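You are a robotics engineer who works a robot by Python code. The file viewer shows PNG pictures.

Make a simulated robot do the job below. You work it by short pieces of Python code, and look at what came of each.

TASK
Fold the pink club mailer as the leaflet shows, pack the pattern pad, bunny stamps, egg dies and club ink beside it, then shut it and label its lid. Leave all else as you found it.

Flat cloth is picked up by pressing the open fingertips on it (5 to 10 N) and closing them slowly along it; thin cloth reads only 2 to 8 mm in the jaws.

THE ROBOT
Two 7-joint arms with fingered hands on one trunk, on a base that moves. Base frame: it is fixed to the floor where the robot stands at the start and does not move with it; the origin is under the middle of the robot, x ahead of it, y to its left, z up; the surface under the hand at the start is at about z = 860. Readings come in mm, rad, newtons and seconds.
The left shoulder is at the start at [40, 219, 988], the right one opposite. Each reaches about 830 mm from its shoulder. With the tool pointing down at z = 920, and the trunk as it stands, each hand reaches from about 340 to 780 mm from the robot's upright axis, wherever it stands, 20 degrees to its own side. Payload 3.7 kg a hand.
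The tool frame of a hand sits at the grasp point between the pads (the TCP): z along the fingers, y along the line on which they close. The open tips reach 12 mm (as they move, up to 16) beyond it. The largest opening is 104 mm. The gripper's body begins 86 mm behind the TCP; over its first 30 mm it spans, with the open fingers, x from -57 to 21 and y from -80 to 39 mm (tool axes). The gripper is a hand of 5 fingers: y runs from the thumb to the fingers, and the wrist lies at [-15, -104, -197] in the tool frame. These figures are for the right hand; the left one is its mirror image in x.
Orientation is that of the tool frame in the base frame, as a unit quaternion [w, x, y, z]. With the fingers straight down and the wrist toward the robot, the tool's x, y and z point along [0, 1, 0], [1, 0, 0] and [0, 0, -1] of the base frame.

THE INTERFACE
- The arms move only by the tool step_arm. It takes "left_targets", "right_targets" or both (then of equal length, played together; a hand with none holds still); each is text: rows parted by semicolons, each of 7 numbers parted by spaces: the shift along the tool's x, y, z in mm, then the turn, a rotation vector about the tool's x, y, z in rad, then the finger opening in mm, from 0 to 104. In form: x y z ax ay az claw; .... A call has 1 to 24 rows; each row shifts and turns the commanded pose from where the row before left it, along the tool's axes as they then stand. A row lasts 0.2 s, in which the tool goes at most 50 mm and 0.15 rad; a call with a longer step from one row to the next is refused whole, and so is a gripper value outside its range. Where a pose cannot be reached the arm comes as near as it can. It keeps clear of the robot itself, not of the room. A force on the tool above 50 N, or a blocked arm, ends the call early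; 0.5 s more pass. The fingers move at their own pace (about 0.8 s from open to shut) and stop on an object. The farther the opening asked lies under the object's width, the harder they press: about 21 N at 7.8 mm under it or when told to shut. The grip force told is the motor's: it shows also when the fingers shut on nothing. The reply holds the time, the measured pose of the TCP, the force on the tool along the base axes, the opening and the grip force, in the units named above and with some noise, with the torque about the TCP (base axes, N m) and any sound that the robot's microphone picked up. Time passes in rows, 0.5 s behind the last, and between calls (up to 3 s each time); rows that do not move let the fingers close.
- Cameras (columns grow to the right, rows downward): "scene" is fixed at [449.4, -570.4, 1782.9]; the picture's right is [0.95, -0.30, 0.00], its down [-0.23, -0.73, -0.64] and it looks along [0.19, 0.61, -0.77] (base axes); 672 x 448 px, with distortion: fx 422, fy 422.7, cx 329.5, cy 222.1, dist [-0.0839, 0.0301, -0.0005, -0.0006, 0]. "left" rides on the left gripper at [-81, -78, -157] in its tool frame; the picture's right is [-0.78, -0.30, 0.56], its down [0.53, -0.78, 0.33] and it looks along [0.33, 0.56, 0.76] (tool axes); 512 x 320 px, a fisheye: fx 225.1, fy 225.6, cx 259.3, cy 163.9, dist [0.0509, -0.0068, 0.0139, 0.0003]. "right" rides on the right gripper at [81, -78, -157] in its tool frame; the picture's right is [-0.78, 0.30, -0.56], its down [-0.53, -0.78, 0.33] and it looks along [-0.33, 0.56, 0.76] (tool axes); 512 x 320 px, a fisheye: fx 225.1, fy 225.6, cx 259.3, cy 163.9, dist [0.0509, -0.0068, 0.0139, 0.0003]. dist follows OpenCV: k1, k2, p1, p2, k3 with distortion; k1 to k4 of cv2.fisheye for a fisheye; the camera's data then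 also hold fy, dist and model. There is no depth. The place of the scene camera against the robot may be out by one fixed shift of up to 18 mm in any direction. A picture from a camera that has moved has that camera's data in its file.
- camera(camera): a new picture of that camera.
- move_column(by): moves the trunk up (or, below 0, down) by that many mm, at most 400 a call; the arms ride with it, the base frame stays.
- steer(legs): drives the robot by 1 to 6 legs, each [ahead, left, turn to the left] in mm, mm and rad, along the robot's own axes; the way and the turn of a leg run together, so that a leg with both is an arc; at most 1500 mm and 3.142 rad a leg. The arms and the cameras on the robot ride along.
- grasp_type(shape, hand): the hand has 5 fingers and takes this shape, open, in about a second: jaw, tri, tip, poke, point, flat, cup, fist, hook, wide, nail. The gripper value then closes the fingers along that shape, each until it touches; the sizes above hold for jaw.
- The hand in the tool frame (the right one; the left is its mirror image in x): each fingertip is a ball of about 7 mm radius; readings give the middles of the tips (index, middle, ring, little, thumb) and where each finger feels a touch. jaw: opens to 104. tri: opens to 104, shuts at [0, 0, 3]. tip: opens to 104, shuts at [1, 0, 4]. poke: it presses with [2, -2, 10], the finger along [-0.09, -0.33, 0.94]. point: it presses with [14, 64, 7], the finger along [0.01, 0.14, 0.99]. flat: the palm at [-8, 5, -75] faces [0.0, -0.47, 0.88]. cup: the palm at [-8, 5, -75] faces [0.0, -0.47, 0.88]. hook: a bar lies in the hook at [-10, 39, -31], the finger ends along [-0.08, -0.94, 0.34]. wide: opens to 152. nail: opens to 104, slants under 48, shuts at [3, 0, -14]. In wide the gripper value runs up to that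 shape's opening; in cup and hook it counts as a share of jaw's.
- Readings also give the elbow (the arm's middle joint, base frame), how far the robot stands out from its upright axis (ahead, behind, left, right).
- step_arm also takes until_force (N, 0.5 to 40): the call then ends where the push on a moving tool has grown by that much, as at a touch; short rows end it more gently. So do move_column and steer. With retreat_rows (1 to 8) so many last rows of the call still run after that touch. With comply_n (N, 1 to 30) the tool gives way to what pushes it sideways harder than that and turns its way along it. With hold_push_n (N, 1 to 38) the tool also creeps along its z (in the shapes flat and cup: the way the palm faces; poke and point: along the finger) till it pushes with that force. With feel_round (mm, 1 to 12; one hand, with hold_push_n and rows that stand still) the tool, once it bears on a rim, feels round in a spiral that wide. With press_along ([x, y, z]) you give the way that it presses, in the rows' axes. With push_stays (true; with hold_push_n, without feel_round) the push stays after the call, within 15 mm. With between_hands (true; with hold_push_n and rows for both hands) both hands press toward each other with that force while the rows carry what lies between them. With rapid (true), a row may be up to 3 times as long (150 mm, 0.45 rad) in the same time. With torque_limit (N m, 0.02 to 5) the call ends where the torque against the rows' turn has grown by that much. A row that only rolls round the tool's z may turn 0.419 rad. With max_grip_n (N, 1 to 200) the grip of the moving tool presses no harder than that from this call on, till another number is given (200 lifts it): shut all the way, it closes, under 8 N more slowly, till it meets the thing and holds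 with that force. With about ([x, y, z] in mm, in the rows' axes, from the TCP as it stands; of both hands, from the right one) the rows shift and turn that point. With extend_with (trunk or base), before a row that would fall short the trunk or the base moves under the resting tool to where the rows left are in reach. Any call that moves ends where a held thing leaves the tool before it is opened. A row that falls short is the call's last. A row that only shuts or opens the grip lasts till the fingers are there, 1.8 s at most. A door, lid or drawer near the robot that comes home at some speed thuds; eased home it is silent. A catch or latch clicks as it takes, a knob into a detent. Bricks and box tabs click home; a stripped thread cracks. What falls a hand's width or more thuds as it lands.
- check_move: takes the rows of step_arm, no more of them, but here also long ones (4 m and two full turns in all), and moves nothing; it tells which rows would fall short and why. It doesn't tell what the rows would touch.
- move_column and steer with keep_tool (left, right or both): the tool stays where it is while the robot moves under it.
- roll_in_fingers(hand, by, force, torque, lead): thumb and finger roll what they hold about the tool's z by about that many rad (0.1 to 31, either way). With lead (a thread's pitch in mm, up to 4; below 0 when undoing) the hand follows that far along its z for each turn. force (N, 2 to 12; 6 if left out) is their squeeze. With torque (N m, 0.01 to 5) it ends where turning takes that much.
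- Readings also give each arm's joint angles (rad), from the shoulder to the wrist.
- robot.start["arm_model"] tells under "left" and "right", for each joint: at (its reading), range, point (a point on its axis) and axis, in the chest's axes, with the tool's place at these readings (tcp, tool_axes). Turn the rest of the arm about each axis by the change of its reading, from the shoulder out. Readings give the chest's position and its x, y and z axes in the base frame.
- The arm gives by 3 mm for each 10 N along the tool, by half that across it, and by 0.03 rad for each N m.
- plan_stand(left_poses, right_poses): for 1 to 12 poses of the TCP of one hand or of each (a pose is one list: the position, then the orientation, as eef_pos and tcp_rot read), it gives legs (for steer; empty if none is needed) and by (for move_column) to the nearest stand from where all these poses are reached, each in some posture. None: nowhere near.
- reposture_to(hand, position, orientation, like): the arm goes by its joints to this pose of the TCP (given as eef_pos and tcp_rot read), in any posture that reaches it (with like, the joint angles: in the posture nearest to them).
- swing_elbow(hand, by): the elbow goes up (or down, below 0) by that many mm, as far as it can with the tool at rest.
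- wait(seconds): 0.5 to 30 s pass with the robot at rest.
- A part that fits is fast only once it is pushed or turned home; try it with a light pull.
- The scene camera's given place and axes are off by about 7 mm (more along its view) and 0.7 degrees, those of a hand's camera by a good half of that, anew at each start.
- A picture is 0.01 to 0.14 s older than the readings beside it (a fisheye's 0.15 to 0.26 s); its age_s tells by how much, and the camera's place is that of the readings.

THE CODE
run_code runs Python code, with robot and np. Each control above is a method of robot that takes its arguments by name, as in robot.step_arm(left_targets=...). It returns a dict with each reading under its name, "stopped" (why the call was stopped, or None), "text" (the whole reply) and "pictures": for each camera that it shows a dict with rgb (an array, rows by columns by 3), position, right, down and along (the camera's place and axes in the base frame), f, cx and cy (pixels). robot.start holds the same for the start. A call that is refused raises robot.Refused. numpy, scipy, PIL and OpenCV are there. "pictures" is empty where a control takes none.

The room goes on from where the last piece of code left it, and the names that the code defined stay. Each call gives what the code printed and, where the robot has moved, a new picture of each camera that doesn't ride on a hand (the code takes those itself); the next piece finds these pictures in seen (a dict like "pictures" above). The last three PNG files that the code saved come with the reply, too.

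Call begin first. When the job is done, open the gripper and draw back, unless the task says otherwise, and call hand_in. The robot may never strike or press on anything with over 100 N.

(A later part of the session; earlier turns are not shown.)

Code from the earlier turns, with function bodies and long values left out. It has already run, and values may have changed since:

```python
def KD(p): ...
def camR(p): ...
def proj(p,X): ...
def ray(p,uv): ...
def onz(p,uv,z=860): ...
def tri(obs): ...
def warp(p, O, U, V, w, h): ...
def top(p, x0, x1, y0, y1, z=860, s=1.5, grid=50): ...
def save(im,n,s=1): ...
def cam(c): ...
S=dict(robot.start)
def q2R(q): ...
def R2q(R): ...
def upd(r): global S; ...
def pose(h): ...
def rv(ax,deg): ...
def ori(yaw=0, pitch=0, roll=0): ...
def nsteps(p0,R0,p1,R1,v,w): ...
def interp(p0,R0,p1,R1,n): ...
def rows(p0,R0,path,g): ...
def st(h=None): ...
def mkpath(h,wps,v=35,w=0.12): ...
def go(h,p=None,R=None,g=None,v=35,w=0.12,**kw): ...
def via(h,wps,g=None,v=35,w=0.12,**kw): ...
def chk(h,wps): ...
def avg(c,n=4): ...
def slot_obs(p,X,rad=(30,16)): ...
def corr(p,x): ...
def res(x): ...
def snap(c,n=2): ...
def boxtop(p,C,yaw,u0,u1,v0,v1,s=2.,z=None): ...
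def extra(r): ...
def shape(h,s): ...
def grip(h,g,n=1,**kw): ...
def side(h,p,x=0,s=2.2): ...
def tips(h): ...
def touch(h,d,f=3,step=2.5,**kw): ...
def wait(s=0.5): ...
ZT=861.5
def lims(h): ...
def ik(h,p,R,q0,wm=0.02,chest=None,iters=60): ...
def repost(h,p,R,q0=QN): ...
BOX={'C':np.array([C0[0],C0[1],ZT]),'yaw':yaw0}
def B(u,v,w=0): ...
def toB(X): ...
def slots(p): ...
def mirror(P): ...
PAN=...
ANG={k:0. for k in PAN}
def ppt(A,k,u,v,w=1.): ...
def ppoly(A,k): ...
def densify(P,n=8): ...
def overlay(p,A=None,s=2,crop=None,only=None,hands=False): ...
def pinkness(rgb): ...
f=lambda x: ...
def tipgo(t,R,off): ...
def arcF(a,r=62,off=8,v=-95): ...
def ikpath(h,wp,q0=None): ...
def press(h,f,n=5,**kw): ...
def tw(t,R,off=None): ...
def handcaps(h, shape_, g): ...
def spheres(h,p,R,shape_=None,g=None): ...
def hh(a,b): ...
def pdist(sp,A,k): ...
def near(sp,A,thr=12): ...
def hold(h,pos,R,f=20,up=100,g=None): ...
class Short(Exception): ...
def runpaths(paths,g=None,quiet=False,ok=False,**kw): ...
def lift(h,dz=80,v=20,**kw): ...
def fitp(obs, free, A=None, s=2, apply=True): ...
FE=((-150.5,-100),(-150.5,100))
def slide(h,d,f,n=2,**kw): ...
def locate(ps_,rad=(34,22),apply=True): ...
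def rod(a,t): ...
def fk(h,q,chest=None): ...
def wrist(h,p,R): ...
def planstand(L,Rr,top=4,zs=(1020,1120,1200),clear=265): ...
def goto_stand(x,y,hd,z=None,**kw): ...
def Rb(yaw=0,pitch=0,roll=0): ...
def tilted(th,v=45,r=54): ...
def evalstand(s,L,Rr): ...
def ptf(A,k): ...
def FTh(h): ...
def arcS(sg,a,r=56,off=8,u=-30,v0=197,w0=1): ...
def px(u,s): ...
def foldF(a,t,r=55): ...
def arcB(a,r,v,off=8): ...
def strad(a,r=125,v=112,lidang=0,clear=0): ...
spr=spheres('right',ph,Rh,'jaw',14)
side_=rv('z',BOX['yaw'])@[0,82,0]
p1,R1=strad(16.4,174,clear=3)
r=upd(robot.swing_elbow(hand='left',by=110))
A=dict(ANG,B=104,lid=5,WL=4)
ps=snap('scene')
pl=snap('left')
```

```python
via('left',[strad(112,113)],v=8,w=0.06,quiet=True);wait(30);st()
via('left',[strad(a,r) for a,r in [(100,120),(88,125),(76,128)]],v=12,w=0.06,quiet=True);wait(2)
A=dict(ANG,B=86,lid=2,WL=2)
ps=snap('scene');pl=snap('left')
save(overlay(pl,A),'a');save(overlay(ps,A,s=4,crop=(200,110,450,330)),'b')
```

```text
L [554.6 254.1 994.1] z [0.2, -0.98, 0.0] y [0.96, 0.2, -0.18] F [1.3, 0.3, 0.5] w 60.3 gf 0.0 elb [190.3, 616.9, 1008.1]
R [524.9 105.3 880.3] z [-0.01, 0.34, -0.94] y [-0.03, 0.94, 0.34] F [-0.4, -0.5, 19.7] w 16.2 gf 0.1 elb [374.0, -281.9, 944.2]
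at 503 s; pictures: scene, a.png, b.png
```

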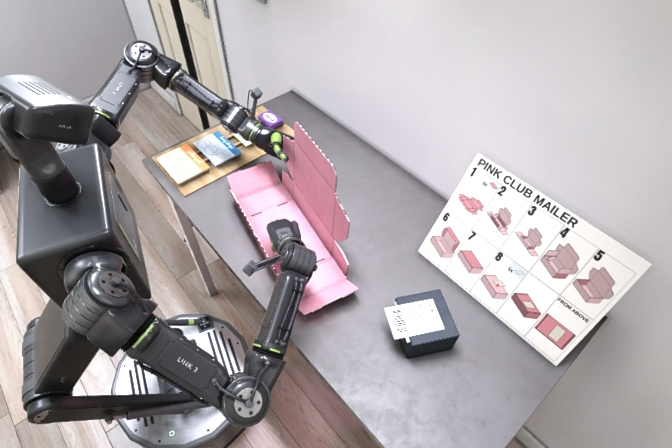

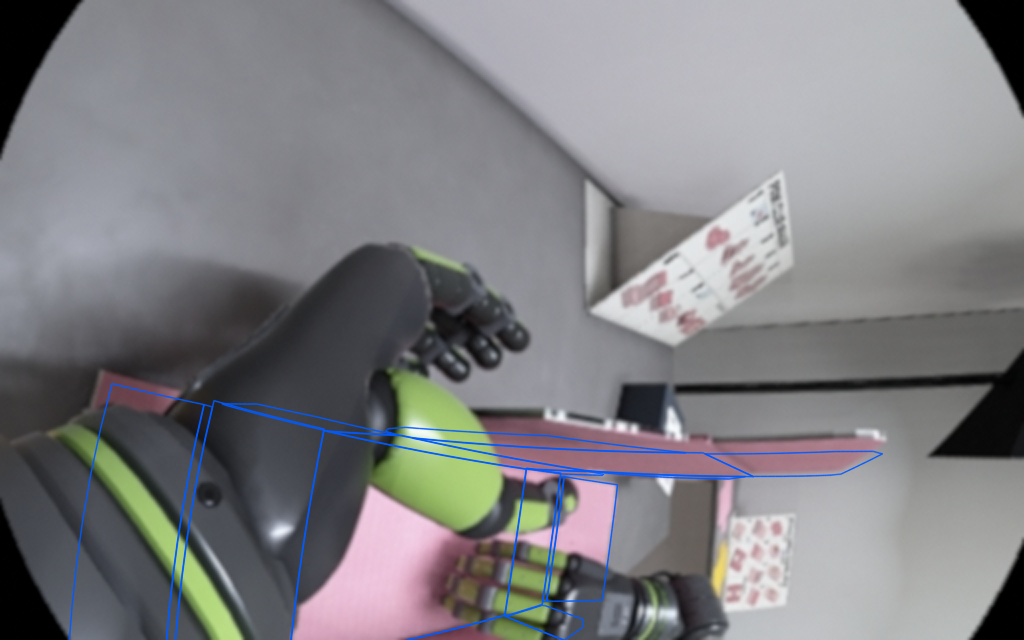

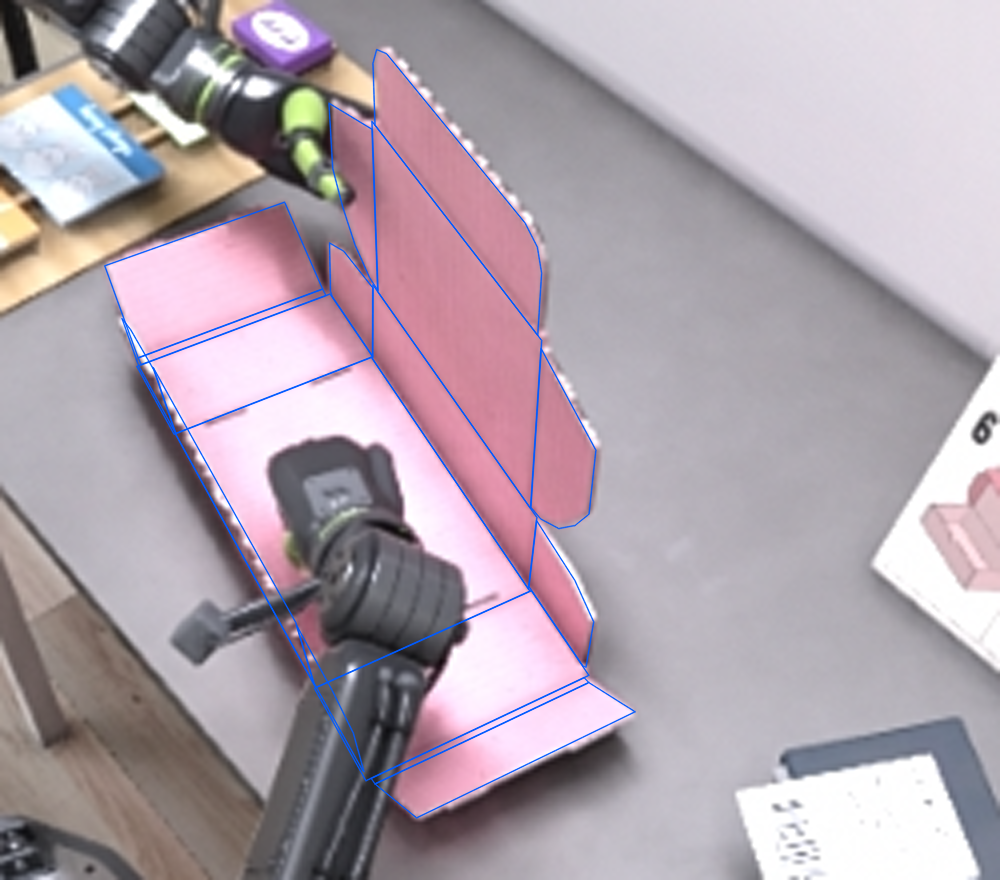

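```python
cs=((200,110),4)
fitp([(ps,'tuck',(361,99),(388,47),*cs),(ps,'WR',(271,-173),(599,446),*cs),(ps,'BR',(131,-191),(595,617),*cs),(ps,'tuck',(361,-99),(545,252),*cs),(pl,'tuck',(361,99),(884,436))],['B','lid'],A=dict(ANG,B=85,lid=1))
p,R=pose('left');vv=rv('z',BOX['yaw'])[:,1]
via('left',[(p+vv*100+[0,0,10],R)],quiet=True,v=20)
via('left',[(B(0,270,200),Rb(-70,5))],quiet=True)
shape('left','flat');wait();FTL=np.array(S['left_fingertips'][1]);print(FTL);st('left')
def earpose(h,k,a,yaw,pitch=8,r=50,w=38,clear=0):
    sg=1 if k[1]=='L' else -1; su=-1 if k[0]=='F' else 1
    A=dict(ANG);A[k]=a;R=Rb(yaw,pitch);Rk,tk=ptf(A,k);n=rv('z',BOX['yaw'])@(Rk@[0,0,-1.])
    c=ppt(A,k,su*(77+w),sg*(117.5+r));off=40.
    for _ in range(10):
        d=pdist(spheres(h,tipgo(c+n*off,R,FTh(h)),R,'flat'),A,k)[0];off-=d*0.9
    return tipgo(c+n*(off+clear),R,FTh(h)),R
spr=spheres('right',*pose('right'))
for k,seq in (('FL',[(0,-35),(30,-50),(60,-65),(90,-80),(117,-95)]),('BL',[(0,-115),(30,-110),(60,-100),(90,-90),(117,-80)])):
    Lw=[]
    for a,yw in seq:
        w_=earpose('left',k,a,yw);Lw.append(w_);sp=spheres('left',*w_,'flat');A=dict(ANG,FL=90);A[k]=a
        print(k,a,toB(w_[0]+w_[1]@FTL),hh(sp,spr),near(sp,A,12))
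    ikpath('left',Lw)
```

```text
{'B': 85.6, 'lid': 1.2} res [-1.1, -0.0, 0.3, 0.5, -0.3, 1.0, -0.0, -2.0, -6.2, 0.3]
  >> left hand out of reach, approached as far as the arm can: row 1 (row 1: joint 3, 7 at its end (1 is at the shoulder); short by 5.0 mm and 0.052 rad)
L [ 607.3  368.9 1017.8] z [0.18, -0.98, -0.02] y [0.87, 0.17, -0.47] F [0.1, 0.2, 0.2] w 60.3 gf 0.0 elb [227.7, 619.5, 1194.7]
R [523.5 104.4 879.1] z [-0.01, 0.34, -0.94] y [-0.03, 0.94, 0.34] F [-0.8, -0.7, 19.5] w 16.0 gf 0.0 elb [371.8, -281.8, 945.3]
Traceback (most recent call last):
  File "code65", line 6, in <module>
    via('left',[(B(0,270,200),Rb(-70,5))],quiet=True)
    ~~~^^^^^^^^^^^^^^^^^^^^^^^^^^^^^^^^^^^^^^^^^^^^^^
  File "code3", line 66, in via
    return runpaths({h:mkpath(h,wps,v,w)},None if g is None else {h:g},**kw)
  File "code27", line 13, in runpaths
    if 'out of reach' in r['text'] and not ok: st(); raise Short('fell short')
                                                     ^^^^^^^^^^^^^^^^^^^^^^^^^
Short: fell short
at 507 s; pictures: scene
```

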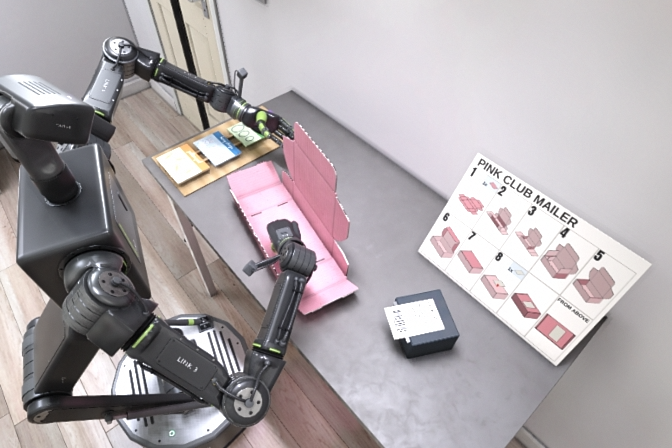

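```python
print(S['left_joint angles'])
r=upd(robot.swing_elbow(hand='left',by=-140));extra(r);st('left');print(S['left_joint angles'])
chk('left',[(B(40,290,200),Rb(0,-20,-70)),(B(0,270,200),Rb(-70,5))])
```

```text
[2.168, 1.079, -2.576, 1.765, 0.562, 0.438, 2.997]
  >> left hand out of reach, approached as far as the arm can: row 1
L [ 607.4  368.6 1018.2] z [0.18, -0.98, -0.02] y [0.87, 0.17, -0.47] F [-0.4, 0.6, -0.3] w 60.3 gf 0.0 elb [227.7, 619.5, 1194.7]
[2.168, 1.079, -2.576, 1.765, 0.562, 0.438, 2.997]
left hand would fall short: row 1, 2 (row 1: joint 3, 7 at its end (1 is at the shoulder); short by 101.0 mm and 0.332 rad; another posture of the arm reaches the last pose; with extend_with the robot looks for a place from which the rows are in reach)
left fingertips at the last pose, as now bent (base frame): [[517.0, 367.0, 1062.0], [531.0, 376.0, 1062.0], [546.0, 384.0, 1066.0], [559.0, 391.0, 1080.0], [483.0, 434.0, 1057.0]]
at 507 s; pictures: scene
```

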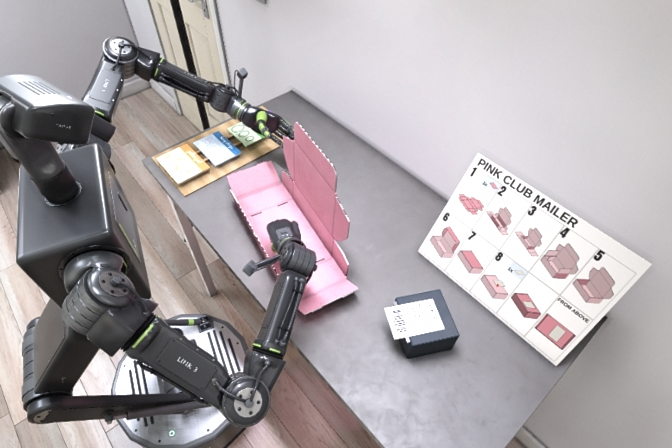

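```python
lift('right',30,v=8);lift('right',110)
go('right',B(-90,-90,200),Rb(55,15),quiet=True)
r=upd(robot.steer(legs=[[-330,0,0]]));extra(r)
r=upd(robot.move_column(by=80));extra(r);st()
p,R=pose('left')
repost('left',p+[-20,-20,20],ori(-45,5))
```

```text
L [ 279.1  324.5 1097.5] z [0.17, -0.98, -0.03] y [0.87, 0.16, -0.47] F [-0.3, -0.5, 0.3] w 60.3 gf 0.0 elb [-101.3, 576.9, 1277.8]
R [ 151.7  -11.6 1142.2] z [0.11, 0.23, -0.97] y [0.39, 0.88, 0.25] F [0.8, 0.3, 0.8] w 13.7 gf 0.1 elb [37.4, -386.7, 1135.6]
L [ 260.8  304.4 1115.9] z [0.07, -0.06, -1.0] y [0.7, -0.7, 0.09] F [-0.3, -0.6, 0.5] w 60.3 gf 0.0 elb [-34.0, 554.2, 1180.6]
[1.422, 0.922, -1.018, 1.761, 1.623, -1.281, -0.091] None
at 520 s; pictures: scene
```

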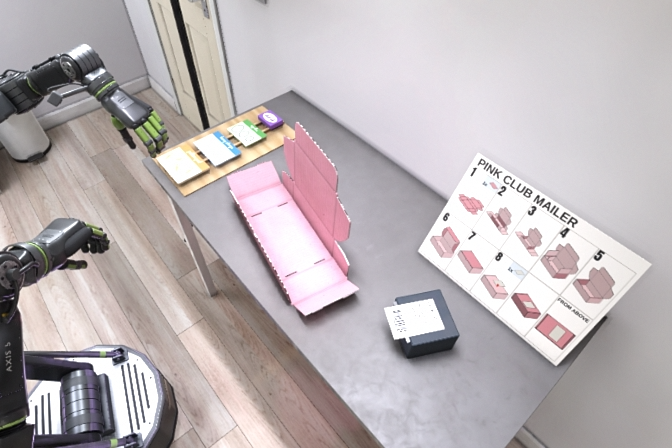

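```python
def ready(h,fw=350,sd=290,z=1090):
    x,y,hd=S['robot x, y, heading'];sg=1 if h=='left' else -1
    p=np.array([x,y,0])+rv('z',np.degrees(hd))@[fw,sg*sd,z]
    go(h,p,ori(np.degrees(hd)-sg*25,0),quiet=True)
ready('left');ready('right')
shape('left','flat');wait();FTL=np.array(S['left_fingertips'][1]);print(FTL)
def earpose(h,k,a,yaw,pitch=8,r=50,w=38,clear=0):
    sg=1 if k[1]=='L' else -1; su=-1 if k[0]=='F' else 1
    A=dict(ANG);A[k]=a;R=Rb(yaw,pitch);Rk,tk=ptf(A,k);n=rv('z',BOX['yaw'])@(Rk@[0,0,-1.])
    c=ppt(A,k,su*(77+w),sg*(117.5+r));off=40.
    for _ in range(10):
        d=pdist(spheres(h,tipgo(c+n*off,R,FTh(h)),R,'flat'),A,k)[0];off-=d*0.9
    return tipgo(c+n*(off+clear),R,FTh(h)),R
Rh=Rb(70,10);ph=B(-15,-40,14);spr=spheres('right',ph,Rh,'jaw',14)
Lw=[]
for k,seq in (('FL',[(0,-40),(30,-50),(60,-65),(90,-80),(117,-95)]),('BL',[(0,-110),(30,-105),(60,-95),(90,-85),(117,-75)])):
    for a,yw in seq:
        w_=earpose('left',k,a,yw);Lw.append(w_);sp=spheres('left',*w_,'flat');A=dict(ANG,FL=90);A[k]=a
        print(k,a,toB(w_[0]+w_[1]@FTL),hh(sp,spr),near(sp,A,12))
for s in [(60,120,10,1120),(100,130,10,1120),(60,160,15,1120)]: evalstand(s,Lw[::2]+Lw[5:6],[(ph,Rh)])
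```

```text
[ 11.7 105.7 -17.9]
FL 0 [-95.4 168.   35.9] 174.9 FL 0@[33, 98, -23] | low 30
FL 30 [-61.3 165.1  38.3] 158.8 FL 0@[33, 98, -23] | low 33
FL 60 [-40.  149.6  39.8] 138.1 FL 0@[12, 106, -19] | low 34
FL 90 [-29.4 125.4  40.5] 112.4 FL 0@[12, 106, -19] | low 35
FL 117 [-31.3 101.8  40.4] 89.8 FL 0@[12, 106, -19] | low 35
BL 0 [107.  167.6  35. ] 182.6 BL 0@[-12, 97, -26]; IL 7@[-41, 40, -53] | low 29
BL 30 [ 70.6 169.7  37.8] 171.0 BL 0@[-12, 97, -26]; IL 7@[-41, 40, -53] | low 32
BL 60 [ 41.4 150.1  40.1] 142.6 BL 0@[-12, 97, -26] | low 34
BL 90 [ 30.5 125.4  40.9] 115.8 BL 0@[12, 106, -19] | low 35
BL 117 [ 32.3 102.1  40.8] 91.0 FL 3@[-11, 86, -37]; BL 0@[12, 106, -19] | low 35
(60, 120, 10, 1120) clear 297 l-1.00(q4 2.5) l0.35(q4 2.2) l0.72(q4 1.7) l0.31(q4 0.7) l0.75(q4 1.5) l-1.00(q4 0.3) r0.73(q4 1.8)
(100, 130, 10, 1120) clear 256 l-1.00(q4 2.5) l0.20(q4 2.3) l0.68(q4 1.8) l0.41(q4 1.0) l0.78(q4 1.7) l0.22(q4 0.5) r0.56(q4 2.0)
(60, 160, 15, 1120) clear 281 l-1.00(q4 2.5) l0.37(q4 2.1) l0.76(q4 1.6) l0.34(q4 0.6) l0.78(q4 1.5) l-1.00(q4 0.3) r0.64(q4 1.9)
at 525 s; pictures: scene
```

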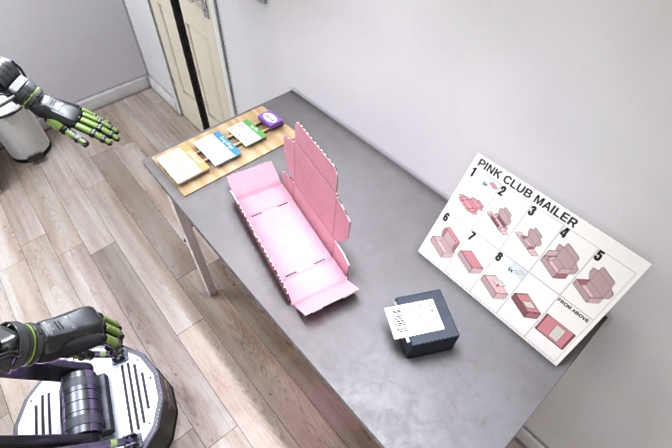

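```python
SEQ={'F':[(0,72),(15,72),(30,74),(45,76),(60,78),(75,80),(90,84),(105,88),(117,92)],'B':[(0,98),(15,98),(30,98),(45,96),(60,94),(75,92),(90,90),(105,88),(117,86)]}
Lw=[]
for k in ('FL','BL'):
    for a,yw in SEQ[k[0]][::2]:
        w_=earpose('left',k,a,-yw,r=48);Lw.append(w_);sp=spheres('left',*w_,'flat');A=dict(ANG,FL=90);A[k]=a
        print(k,a,toB(w_[0]+w_[1]@FTL),hh(sp,spr),near(sp,A,12))
evalstand((70,120,10,1120),Lw,[(ph,Rh)])
goto_stand(70,120,10,1120)
go('right',ph+[0,0,170],Rh,quiet=True);wait()
pr=snap('right');locate([pr]);ph=B(-15,-40,14)
go('right',ph+[0,0,5],Rh,v=20,quiet=True)
press('right',18,n=7,push_stays=True)
w0=earpose('left','FL',0,-72,r=48,clear=14)
via('left',[(w0[0]+[0,0,110],w0[1])],quiet=True);via('left',[w0],v=15)
save(overlay(snap('left')),'a');save(overlay(snap('right')),'b')
```

```text
FL 0 [-105.7  165.9   35.2] 178.1 FL 0@[33, 98, -23] | low 29
FL 30 [-70.4 168.1  37.7] 164.7 FL 0@[33, 98, -23] | low 32
FL 60 [-41.7 148.5  39.7] 137.5 FL 0@[12, 106, -19] | low 34
FL 90 [-31.4 125.4  40.4] 112.8 FL 0@[12, 106, -19] | low 35
FL 117 [-32.7 103.5  40.3] 91.7 FL 0@[-12, 97, -26] | low 35
BL 0 [110.1 165.7  34.7] 182.2 BL 0@[-12, 97, -26]; IL 4@[-42, 30, -58] | low 29
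BL 30 [ 74.  169.4  37.5] 171.9 BL 0@[-12, 97, -26]; IL 7@[-42, 30, -58] | low 32
BL 60 [ 43.5 149.7  39.9] 142.9 BL 0@[-12, 97, -26] | low 34
BL 90 [ 32.5 125.4  40.8] 116.4 BL 0@[12, 106, -19] | low 35
BL 117 [ 33.7 103.8  40.7] 96.5 FL 8@[-12, 93, -30]; BL 0@[33, 98, -23] | low 35
(70, 120, 10, 1120) clear 287 l0.21(q4 2.3) l0.36(q4 2.1) l0.51(q4 2.0) l0.63(q4 1.9) l0.76(q4 1.8) l0.37(q4 0.6) l0.44(q4 1.0) l0.59(q4 1.3) l0.69(q4 1.5) l0.77(q4 1.6) r0.69(q4 1.8)
stand [68.8, 118.6, 0.169] [67.6, 118.5, 1120.4]
too few slots 1
R [549.9  94.6 877.9] z [0.03, 0.17, -0.99] y [0.15, 0.97, 0.17] F [-1.2, -4.3, 17.4] w 12.3 gf 0.1 elb [363.7, -250.4, 955.9]
L [347.5 360.1 862.2] z [0.07, -0.12, -0.99] y [0.49, -0.86, 0.14] F [0.0, -0.2, 0.0] w 95.8 gf 0.0 elb [65.2, 656.4, 1089.5]
at 542 s; pictures: scene, a.png, b.png
```

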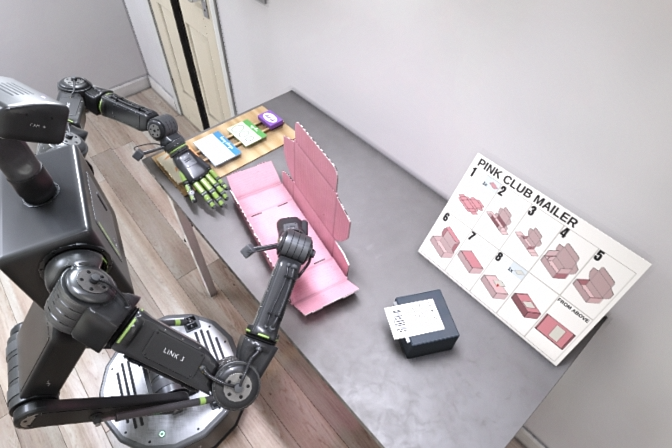

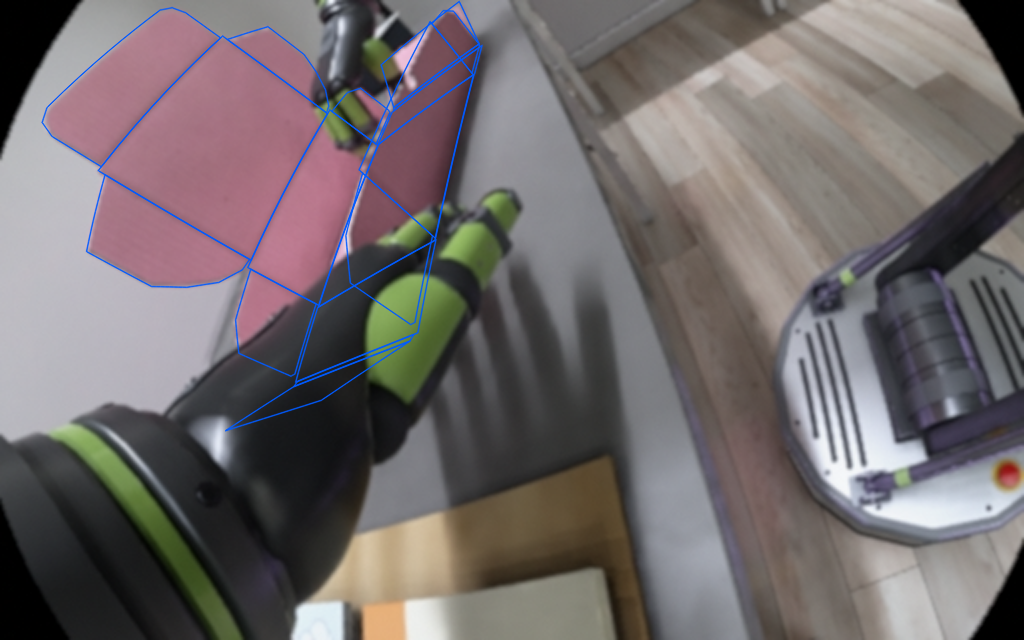

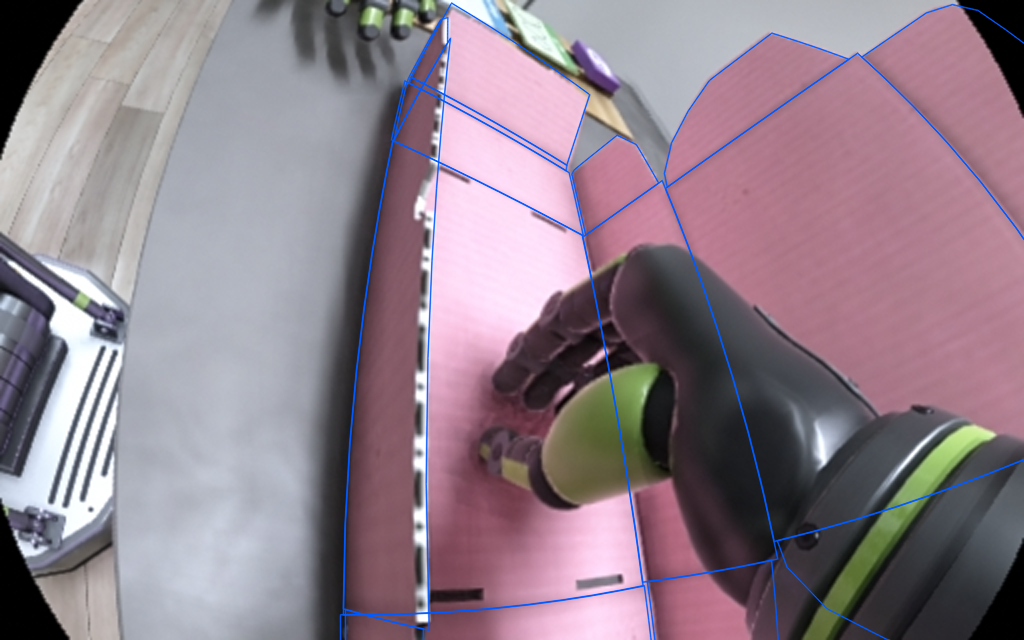

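```python
def foldear(h,k,amax=117,t=20,start=0,pic=True):
    sg=1 if h=='left' else -1
    aa,yy=np.array(SEQ[k[0]]).T
    P=lambda a,c=0: earpose(h,k,a,-sg*np.interp(a,aa,yy),r=48,clear=c)
    oth='right' if h=='left' else 'left'
    for seg in ([a for a in (0,15,30,45,60) if a>=start],[a for a in (75,90,105) if start<=a<amax]+[amax]):
        if seg: via(h,[P(a) for a in seg],v=7,quiet=True);print(k,seg[-1],S[h+'_contact_force'])
    wait(t);p1=snap(oth)
    via(h,[P(a) for a in (100,85,70)],v=8,quiet=True)
    p,R=pose(h);go(h,p+rv('z',BOX['yaw'])@[0,sg*30,30],R,v=15,quiet=True);wait(1)
    p2=snap(oth)
    ANG[k]=90
    save(overlay(p1,dict(ANG,**{k:amax})),'a');save(overlay(p2),'b');return p1,p2
p1,p2=foldear('left','FL')
```

```text
FL 60 [-1.3, -0.1, -0.1]
FL 117 [-0.9, 1.9, -0.3]
at 571 s; pictures: scene, a.png, b.png
```

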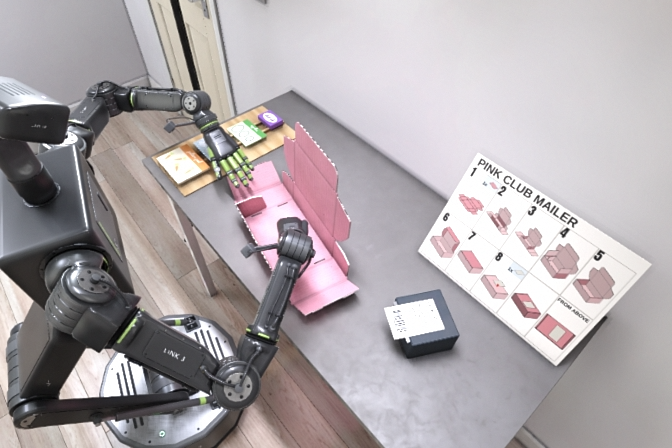

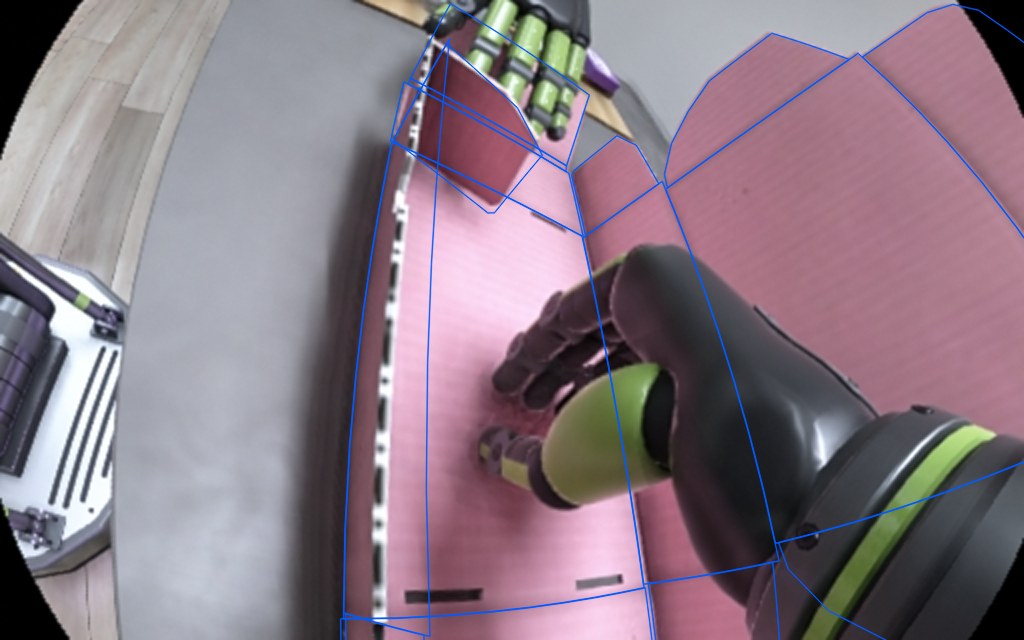

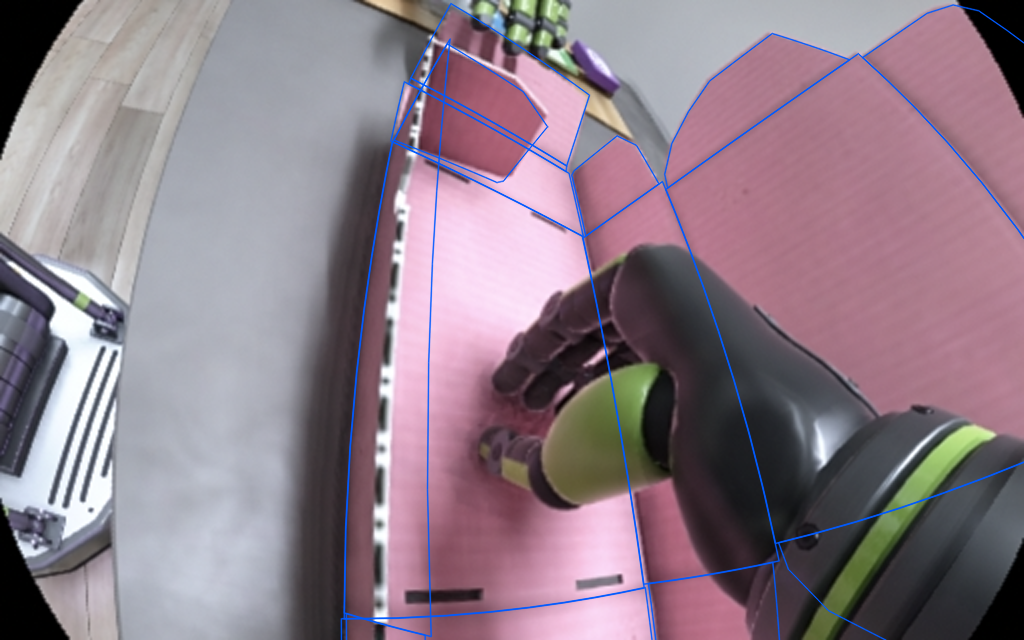

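```python
fitp([(p2,'F',FE,(381,500)),(p2,'F',FE,(391,300)),(p2,'FL',(-131,191),(546,118)),(p2,'FL',(-82,190),(506,177))],['F','FL'])
def wallpose(h,k,a,yaw,v,r=52,pitch=8,clear=0):
    su=-1 if k=='F' else 1
    A=dict(ANG);A[k]=a;R=Rb(yaw,pitch);Rk,tk=ptf(A,k);n=rv('z',BOX['yaw'])@(Rk@[0,0,-1.])
    c=ppt(A,k,su*(77+r),v);off=40.
    for _ in range(10):
        d=pdist(spheres(h,tipgo(c+n*off,R,FTh(h)),R,'flat'),A,k)[0];off-=d*0.9
    return tipgo(c+n*(off+clear),R,FTh(h)),R
w0=wallpose('left','F',76,-65,55,r=45,clear=8)
print(near(spheres('left',*w0,'flat'),ANG,20));ikpath('left',[w0])
p,R=pose('left')
via('left',[(p+[0,0,40],R),(w0[0]+[0,0,70],w0[1]),w0],v=20,quiet=True)
via('left',[wallpose('left','F',a,-65,55,r=45) for a in (80,86,93)],v=4,quiet=True);wait(3);st('left');p1=snap('right')
via('left',[w0],v=5,quiet=True);wait(2);p2=snap('right')
save(overlay(p1,dict(ANG,F=92)),'a');save(overlay(p2,dict(ANG,F=86)),'b')
```

```text
{'F': 78.4, 'FL': 96.7} res [0.4, -0.7, 0.3, -0.8, 0.6, 0.8]
F 10@[55, 75, -36]; FL 14@[52, 69, -45] | low 27
[347.3 240.8 861.3] [0.81, 1.02, -1.12, 2.51, 0.94, -0.98, 0.32] err 1.1 0.003 m 0.0 [ 161.   619.4 1001.6]
  >> left hand out of reach, approached as far as the arm can: row 11 (row 11: joint 4 at its end (1 is at the shoulder); short by 19.0 mm and 0.035 rad)
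L [356.7 255.9 932.5] z [0.07, -0.11, -0.99] y [0.57, -0.81, 0.13] F [0.3, -0.2, 0.4] w 0.1 gf 0.1 elb [178.0, 632.7, 1060.7]
R [550.2  94.9 877.3] z [0.03, 0.17, -0.99] y [0.15, 0.97, 0.17] F [-0.9, -4.3, 17.1] w 14.3 gf 0.0 elb [364.6, -248.7, 953.3]
Traceback (most recent call last):
  File "code71", line 13, in <module>
    via('left',[(p+[0,0,40],R),(w0[0]+[0,0,70],w0[1]),w0],v=20,quiet=True)
    ~~~^^^^^^^^^^^^^^^^^^^^^^^^^^^^^^^^^^^^^^^^^^^^^^^^^^^^^^^^^^^^^^^^^^^
  File "code3", line 66, in via
    return runpaths({h:mkpath(h,wps,v,w)},None if g is None else {h:g},**kw)
  File "code27", line 13, in runpaths
    if 'out of reach' in r['text'] and not ok: st(); raise Short('fell short')
                                                     ^^^^^^^^^^^^^^^^^^^^^^^^^
Short: fell short
at 574 s; pictures: scene
```

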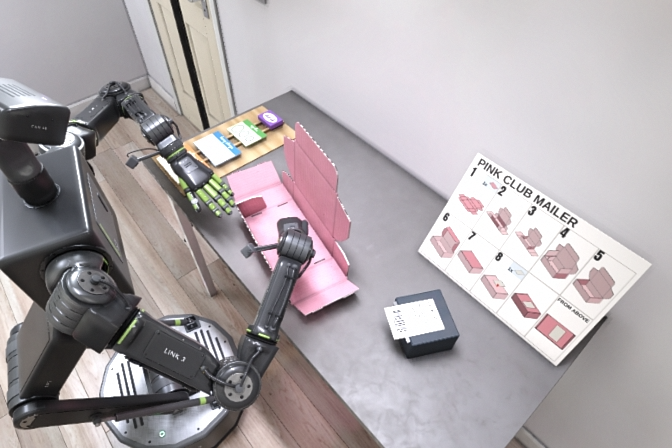

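```python
w0=wallpose('left','F',76,-85,75,r=45,clear=8)
print(near(spheres('left',*w0,'flat'),ANG,20));ikpath('left',[(w0[0]+[0,0,60],w0[1]),w0])
via('left',[(w0[0]+[0,0,60],w0[1]),w0],v=20,quiet=True)
via('left',[wallpose('left','F',a,-85,75,r=45) for a in (80,86,93)],v=4,quiet=True);wait(3);st('left');p1=snap('right')
via('left',[w0],v=5,quiet=True);wait(2);p2=snap('right')
save(overlay(p1,dict(ANG,F=92)),'a');save(overlay(p2,dict(ANG,F=86)),'b')
```

```text
F 10@[55, 75, -36]; FL 10@[52, 69, -45] | low 23
[359.5 277.  917.8] [1.01, 1.1, -1.01, 2.33, 1.68, -1.02, -0.35] err 0.0 0.0 m 0.18 [ 159.6  634.1 1043.3]
[359.5 277.  857.8] [0.78, 1.08, -0.99, 2.29, 1.53, -0.96, -0.44] err 0.0 0.0 m 0.22 [ 145.5  627.6 1009.7]
L [381.5 280.2 876.7] z [0.04, -0.13, -0.99] y [0.27, -0.95, 0.14] F [-0.1, -0.2, 0.2] w 0.1 gf 0.1 elb [170.9, 635.9, 1045.2]
at 585 s; pictures: scene, a.png, b.png
```

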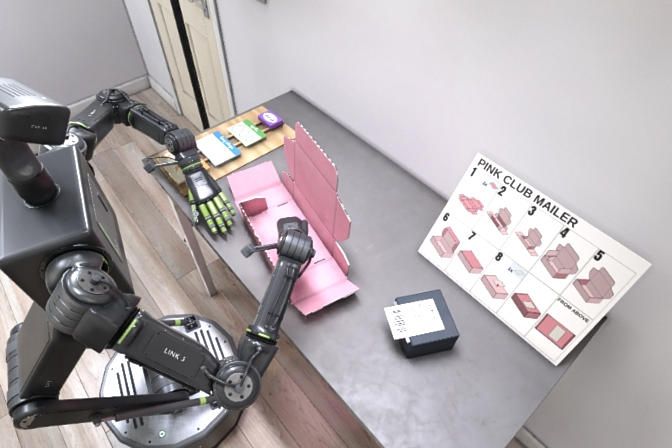

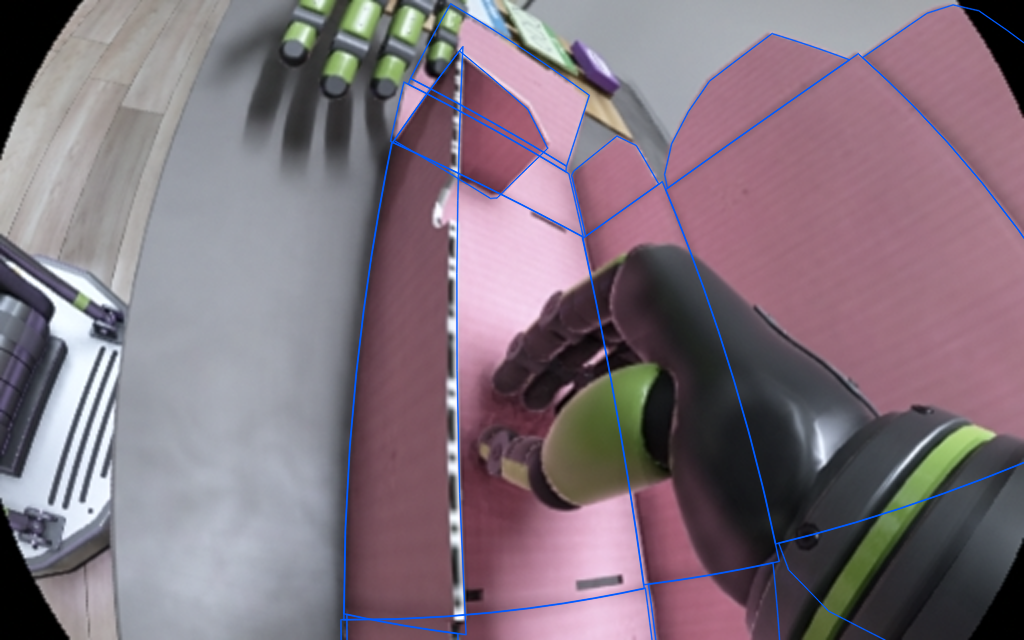

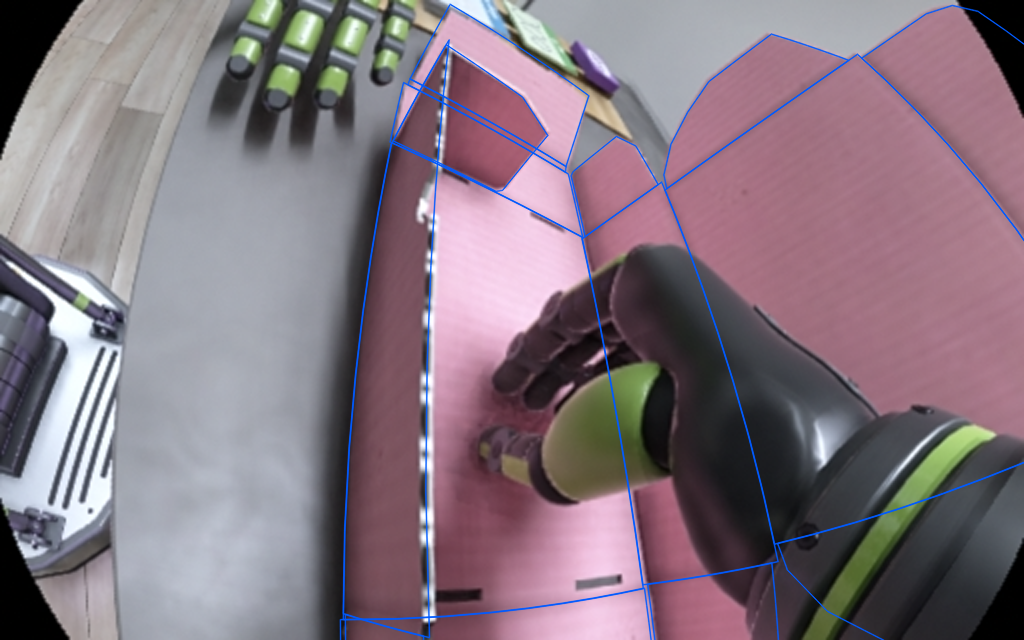

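```python
ANG['F']=85.7;ANG['FL']=96
def checkpath(h,wps,A=None,thr=6,shape_=None,g=None,v=12):
    A=ANG if A is None else A;worst={}
    oth='right' if h=='left' else 'left';so=spheres(oth,*pose(oth));m=1e9
    for p,R in mkpath(h,wps,v,0.08):
        sp=spheres(h,p,R,shape_,g);m=min(m,hh(sp,so))
        for k in PAN:
            d=pdist(sp,A,k)[0];worst[k]=min(worst.get(k,1e9),d)
        worst['table']=min(worst.get('table',1e9),(sp[0][:,2]-sp[1]).min()-ZT)
    print('  path: hands',m,{k:round(d) for k,d in worst.items() if d<thr+10});return min(min(worst.values()),m)>thr
def Bv(u,v,w): return rv('z',BOX['yaw'])@np.array([u,v,w],float)
w0=earpose('left','BL',0,-98,r=48,clear=10)
p,R=pose('left')
wp=[(p+Bv(0,40,80),R),(w0[0]+Bv(-100,75,70),Rb(-85,8)),(w0[0]+Bv(0,50,45),w0[1]),(w0[0]+Bv(0,5,25),w0[1]),w0]
assert checkpath('left',wp,thr=3)
chk('left',wp)
```

```text
path: hands 134.5 {'BL': 9, 'IL': 5}
every row is in reach
left fingertips at the last pose, as now bent (base frame): [[618.0, 333.0, 898.0], [641.0, 323.0, 897.0], [661.0, 334.0, 900.0], [683.0, 358.0, 910.0], [586.0, 372.0, 917.0]]
at 585 s; pictures: scene
```

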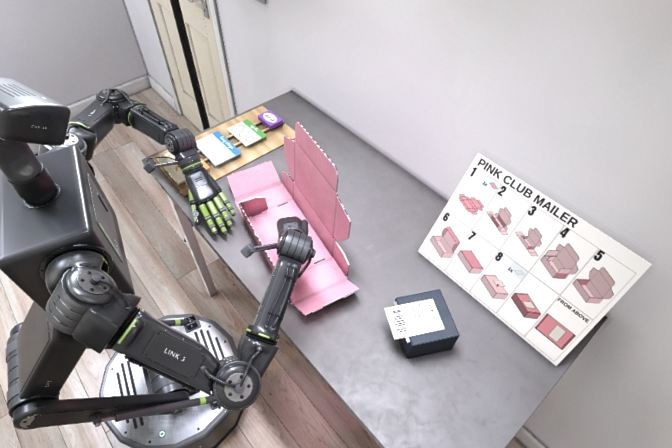

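```python
via('left',wp,v=20)
p1,p2=foldear('left','BL',114)
```

```text
L [623.7 424.5 863.1] z [0.01, -0.14, -0.99] y [0.06, -0.99, 0.14] F [0.0, -0.1, 0.3] w 0.1 gf 0.0 elb [344.6, 487.2, 1065.0]
BL 60 [-0.4, 0.4, 0.4]
BL 114 [-0.3, 1.8, -0.2]
at 622 s; pictures: scene, a.png, b.png
```

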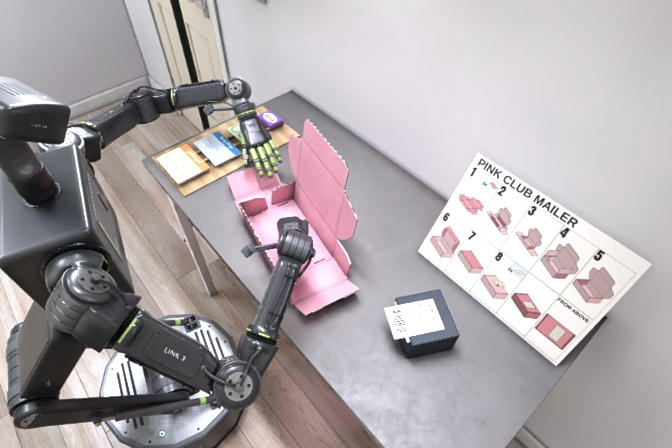

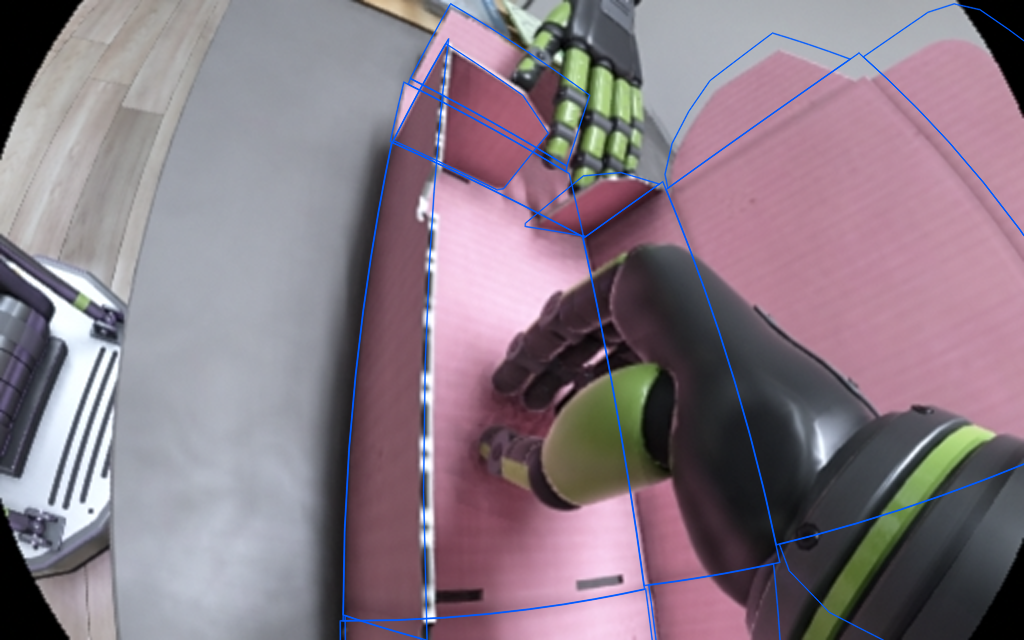

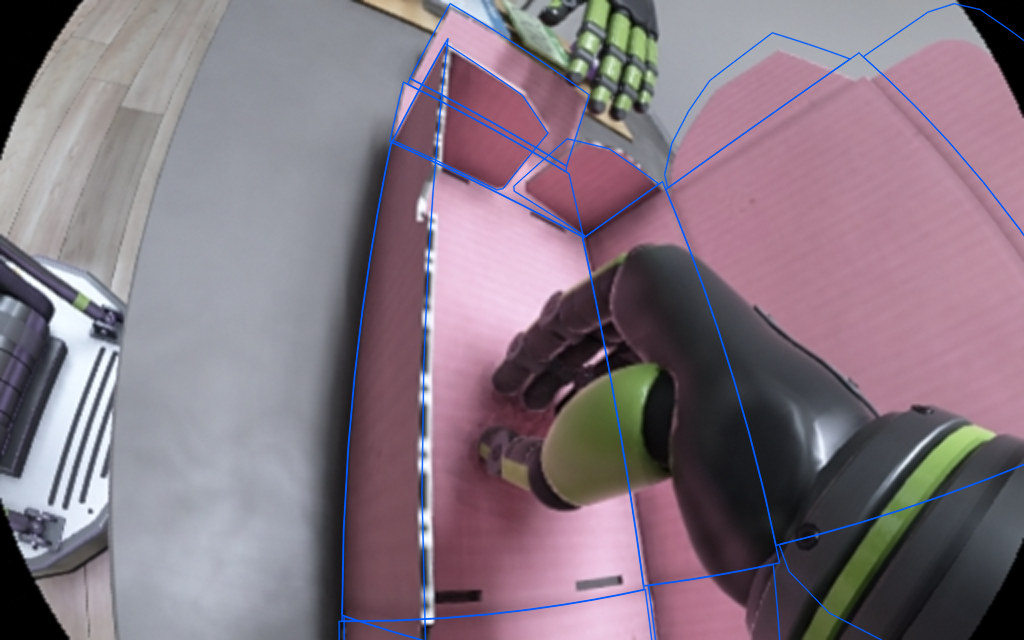

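```python
fitp([(p2,'WL',(271,173),(778,50)),(p2,'lid',(299.5,109.5),(866,77)),(p2,'BL',(82,190),(526,187)),(p2,'BL',(131,191),(578,143)),(p2,'B',(150.5,117.5),(668,190))],['B','lid','BL'])
p,R=pose('left');go('left',p+Bv(-60,40,80),R,quiet=True)
shape('left','jaw');grip('left',14,2)
lift('right',30,v=8);lift('right',110)
go('right',B(-90,-130,190),Rb(55,10),quiet=True)
go('left',B(-90,170,190),Rb(-55,10),quiet=True)
def mirror_stand(s):
    b=toB([s[0],s[1],0]);w=B(b[0],-b[1]);return (w[0],w[1],2*BOX['yaw']-s[2],s[3])
sR=mirror_stand((70,120,10,1120));print(sR)
goto_stand(*sR)
shape('right','flat')
Rh=Rb(-70,10);ph=B(-15,35,14)
go('left',ph+[0,0,170],Rh,quiet=True)
print(near(spheres('left',ph,Rh),ANG,25))
go('left',ph+[0,0,5],Rh,v=20,quiet=True)
press('left',18,n=7,push_stays=True)
w0=earpose('right','FR',0,72,r=48,clear=14)
wp=[(w0[0]+[0,0,110],w0[1]),w0];assert checkpath('right',wp,thr=3)
via('right',wp,v=20)
save(overlay(snap('left')),'a');save(overlay(snap('right')),'b')
```

```text
{'B': 80.4, 'lid': 1.4, 'BL': 94.2} res [1.6, 0.0, -0.0, -0.5, -2.1, 0.3, 2.1, -0.6, -0.5, -1.9]
(np.float64(101.81118560674878), np.float64(-36.559947216861275), np.float64(12.970974208215992), 1120)
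stand [102.0, -44.9, 0.224] [101.3, -41.8, 1120.4]
base -1@[0, -15, 3]; FL 21@[-6, -33, -65] | low 1
L [534.3 168.5 877. ] z [0.1, -0.14, -0.99] y [0.52, -0.84, 0.17] F [-2.7, 4.1, 18.8] w 13.8 gf 0.1 elb [232.4, 455.1, 1034.9]
  path: hands 181.0 {'FR': 12}
R [ 448. -149.  862.] z [0.02, 0.13, -0.99] y [0.11, 0.98, 0.14] F [-0.8, 1.0, 0.9] w 95.9 gf 0.1 elb [290.5, -524.9, 1014.6]
at 645 s; pictures: scene, a.png, b.png
```

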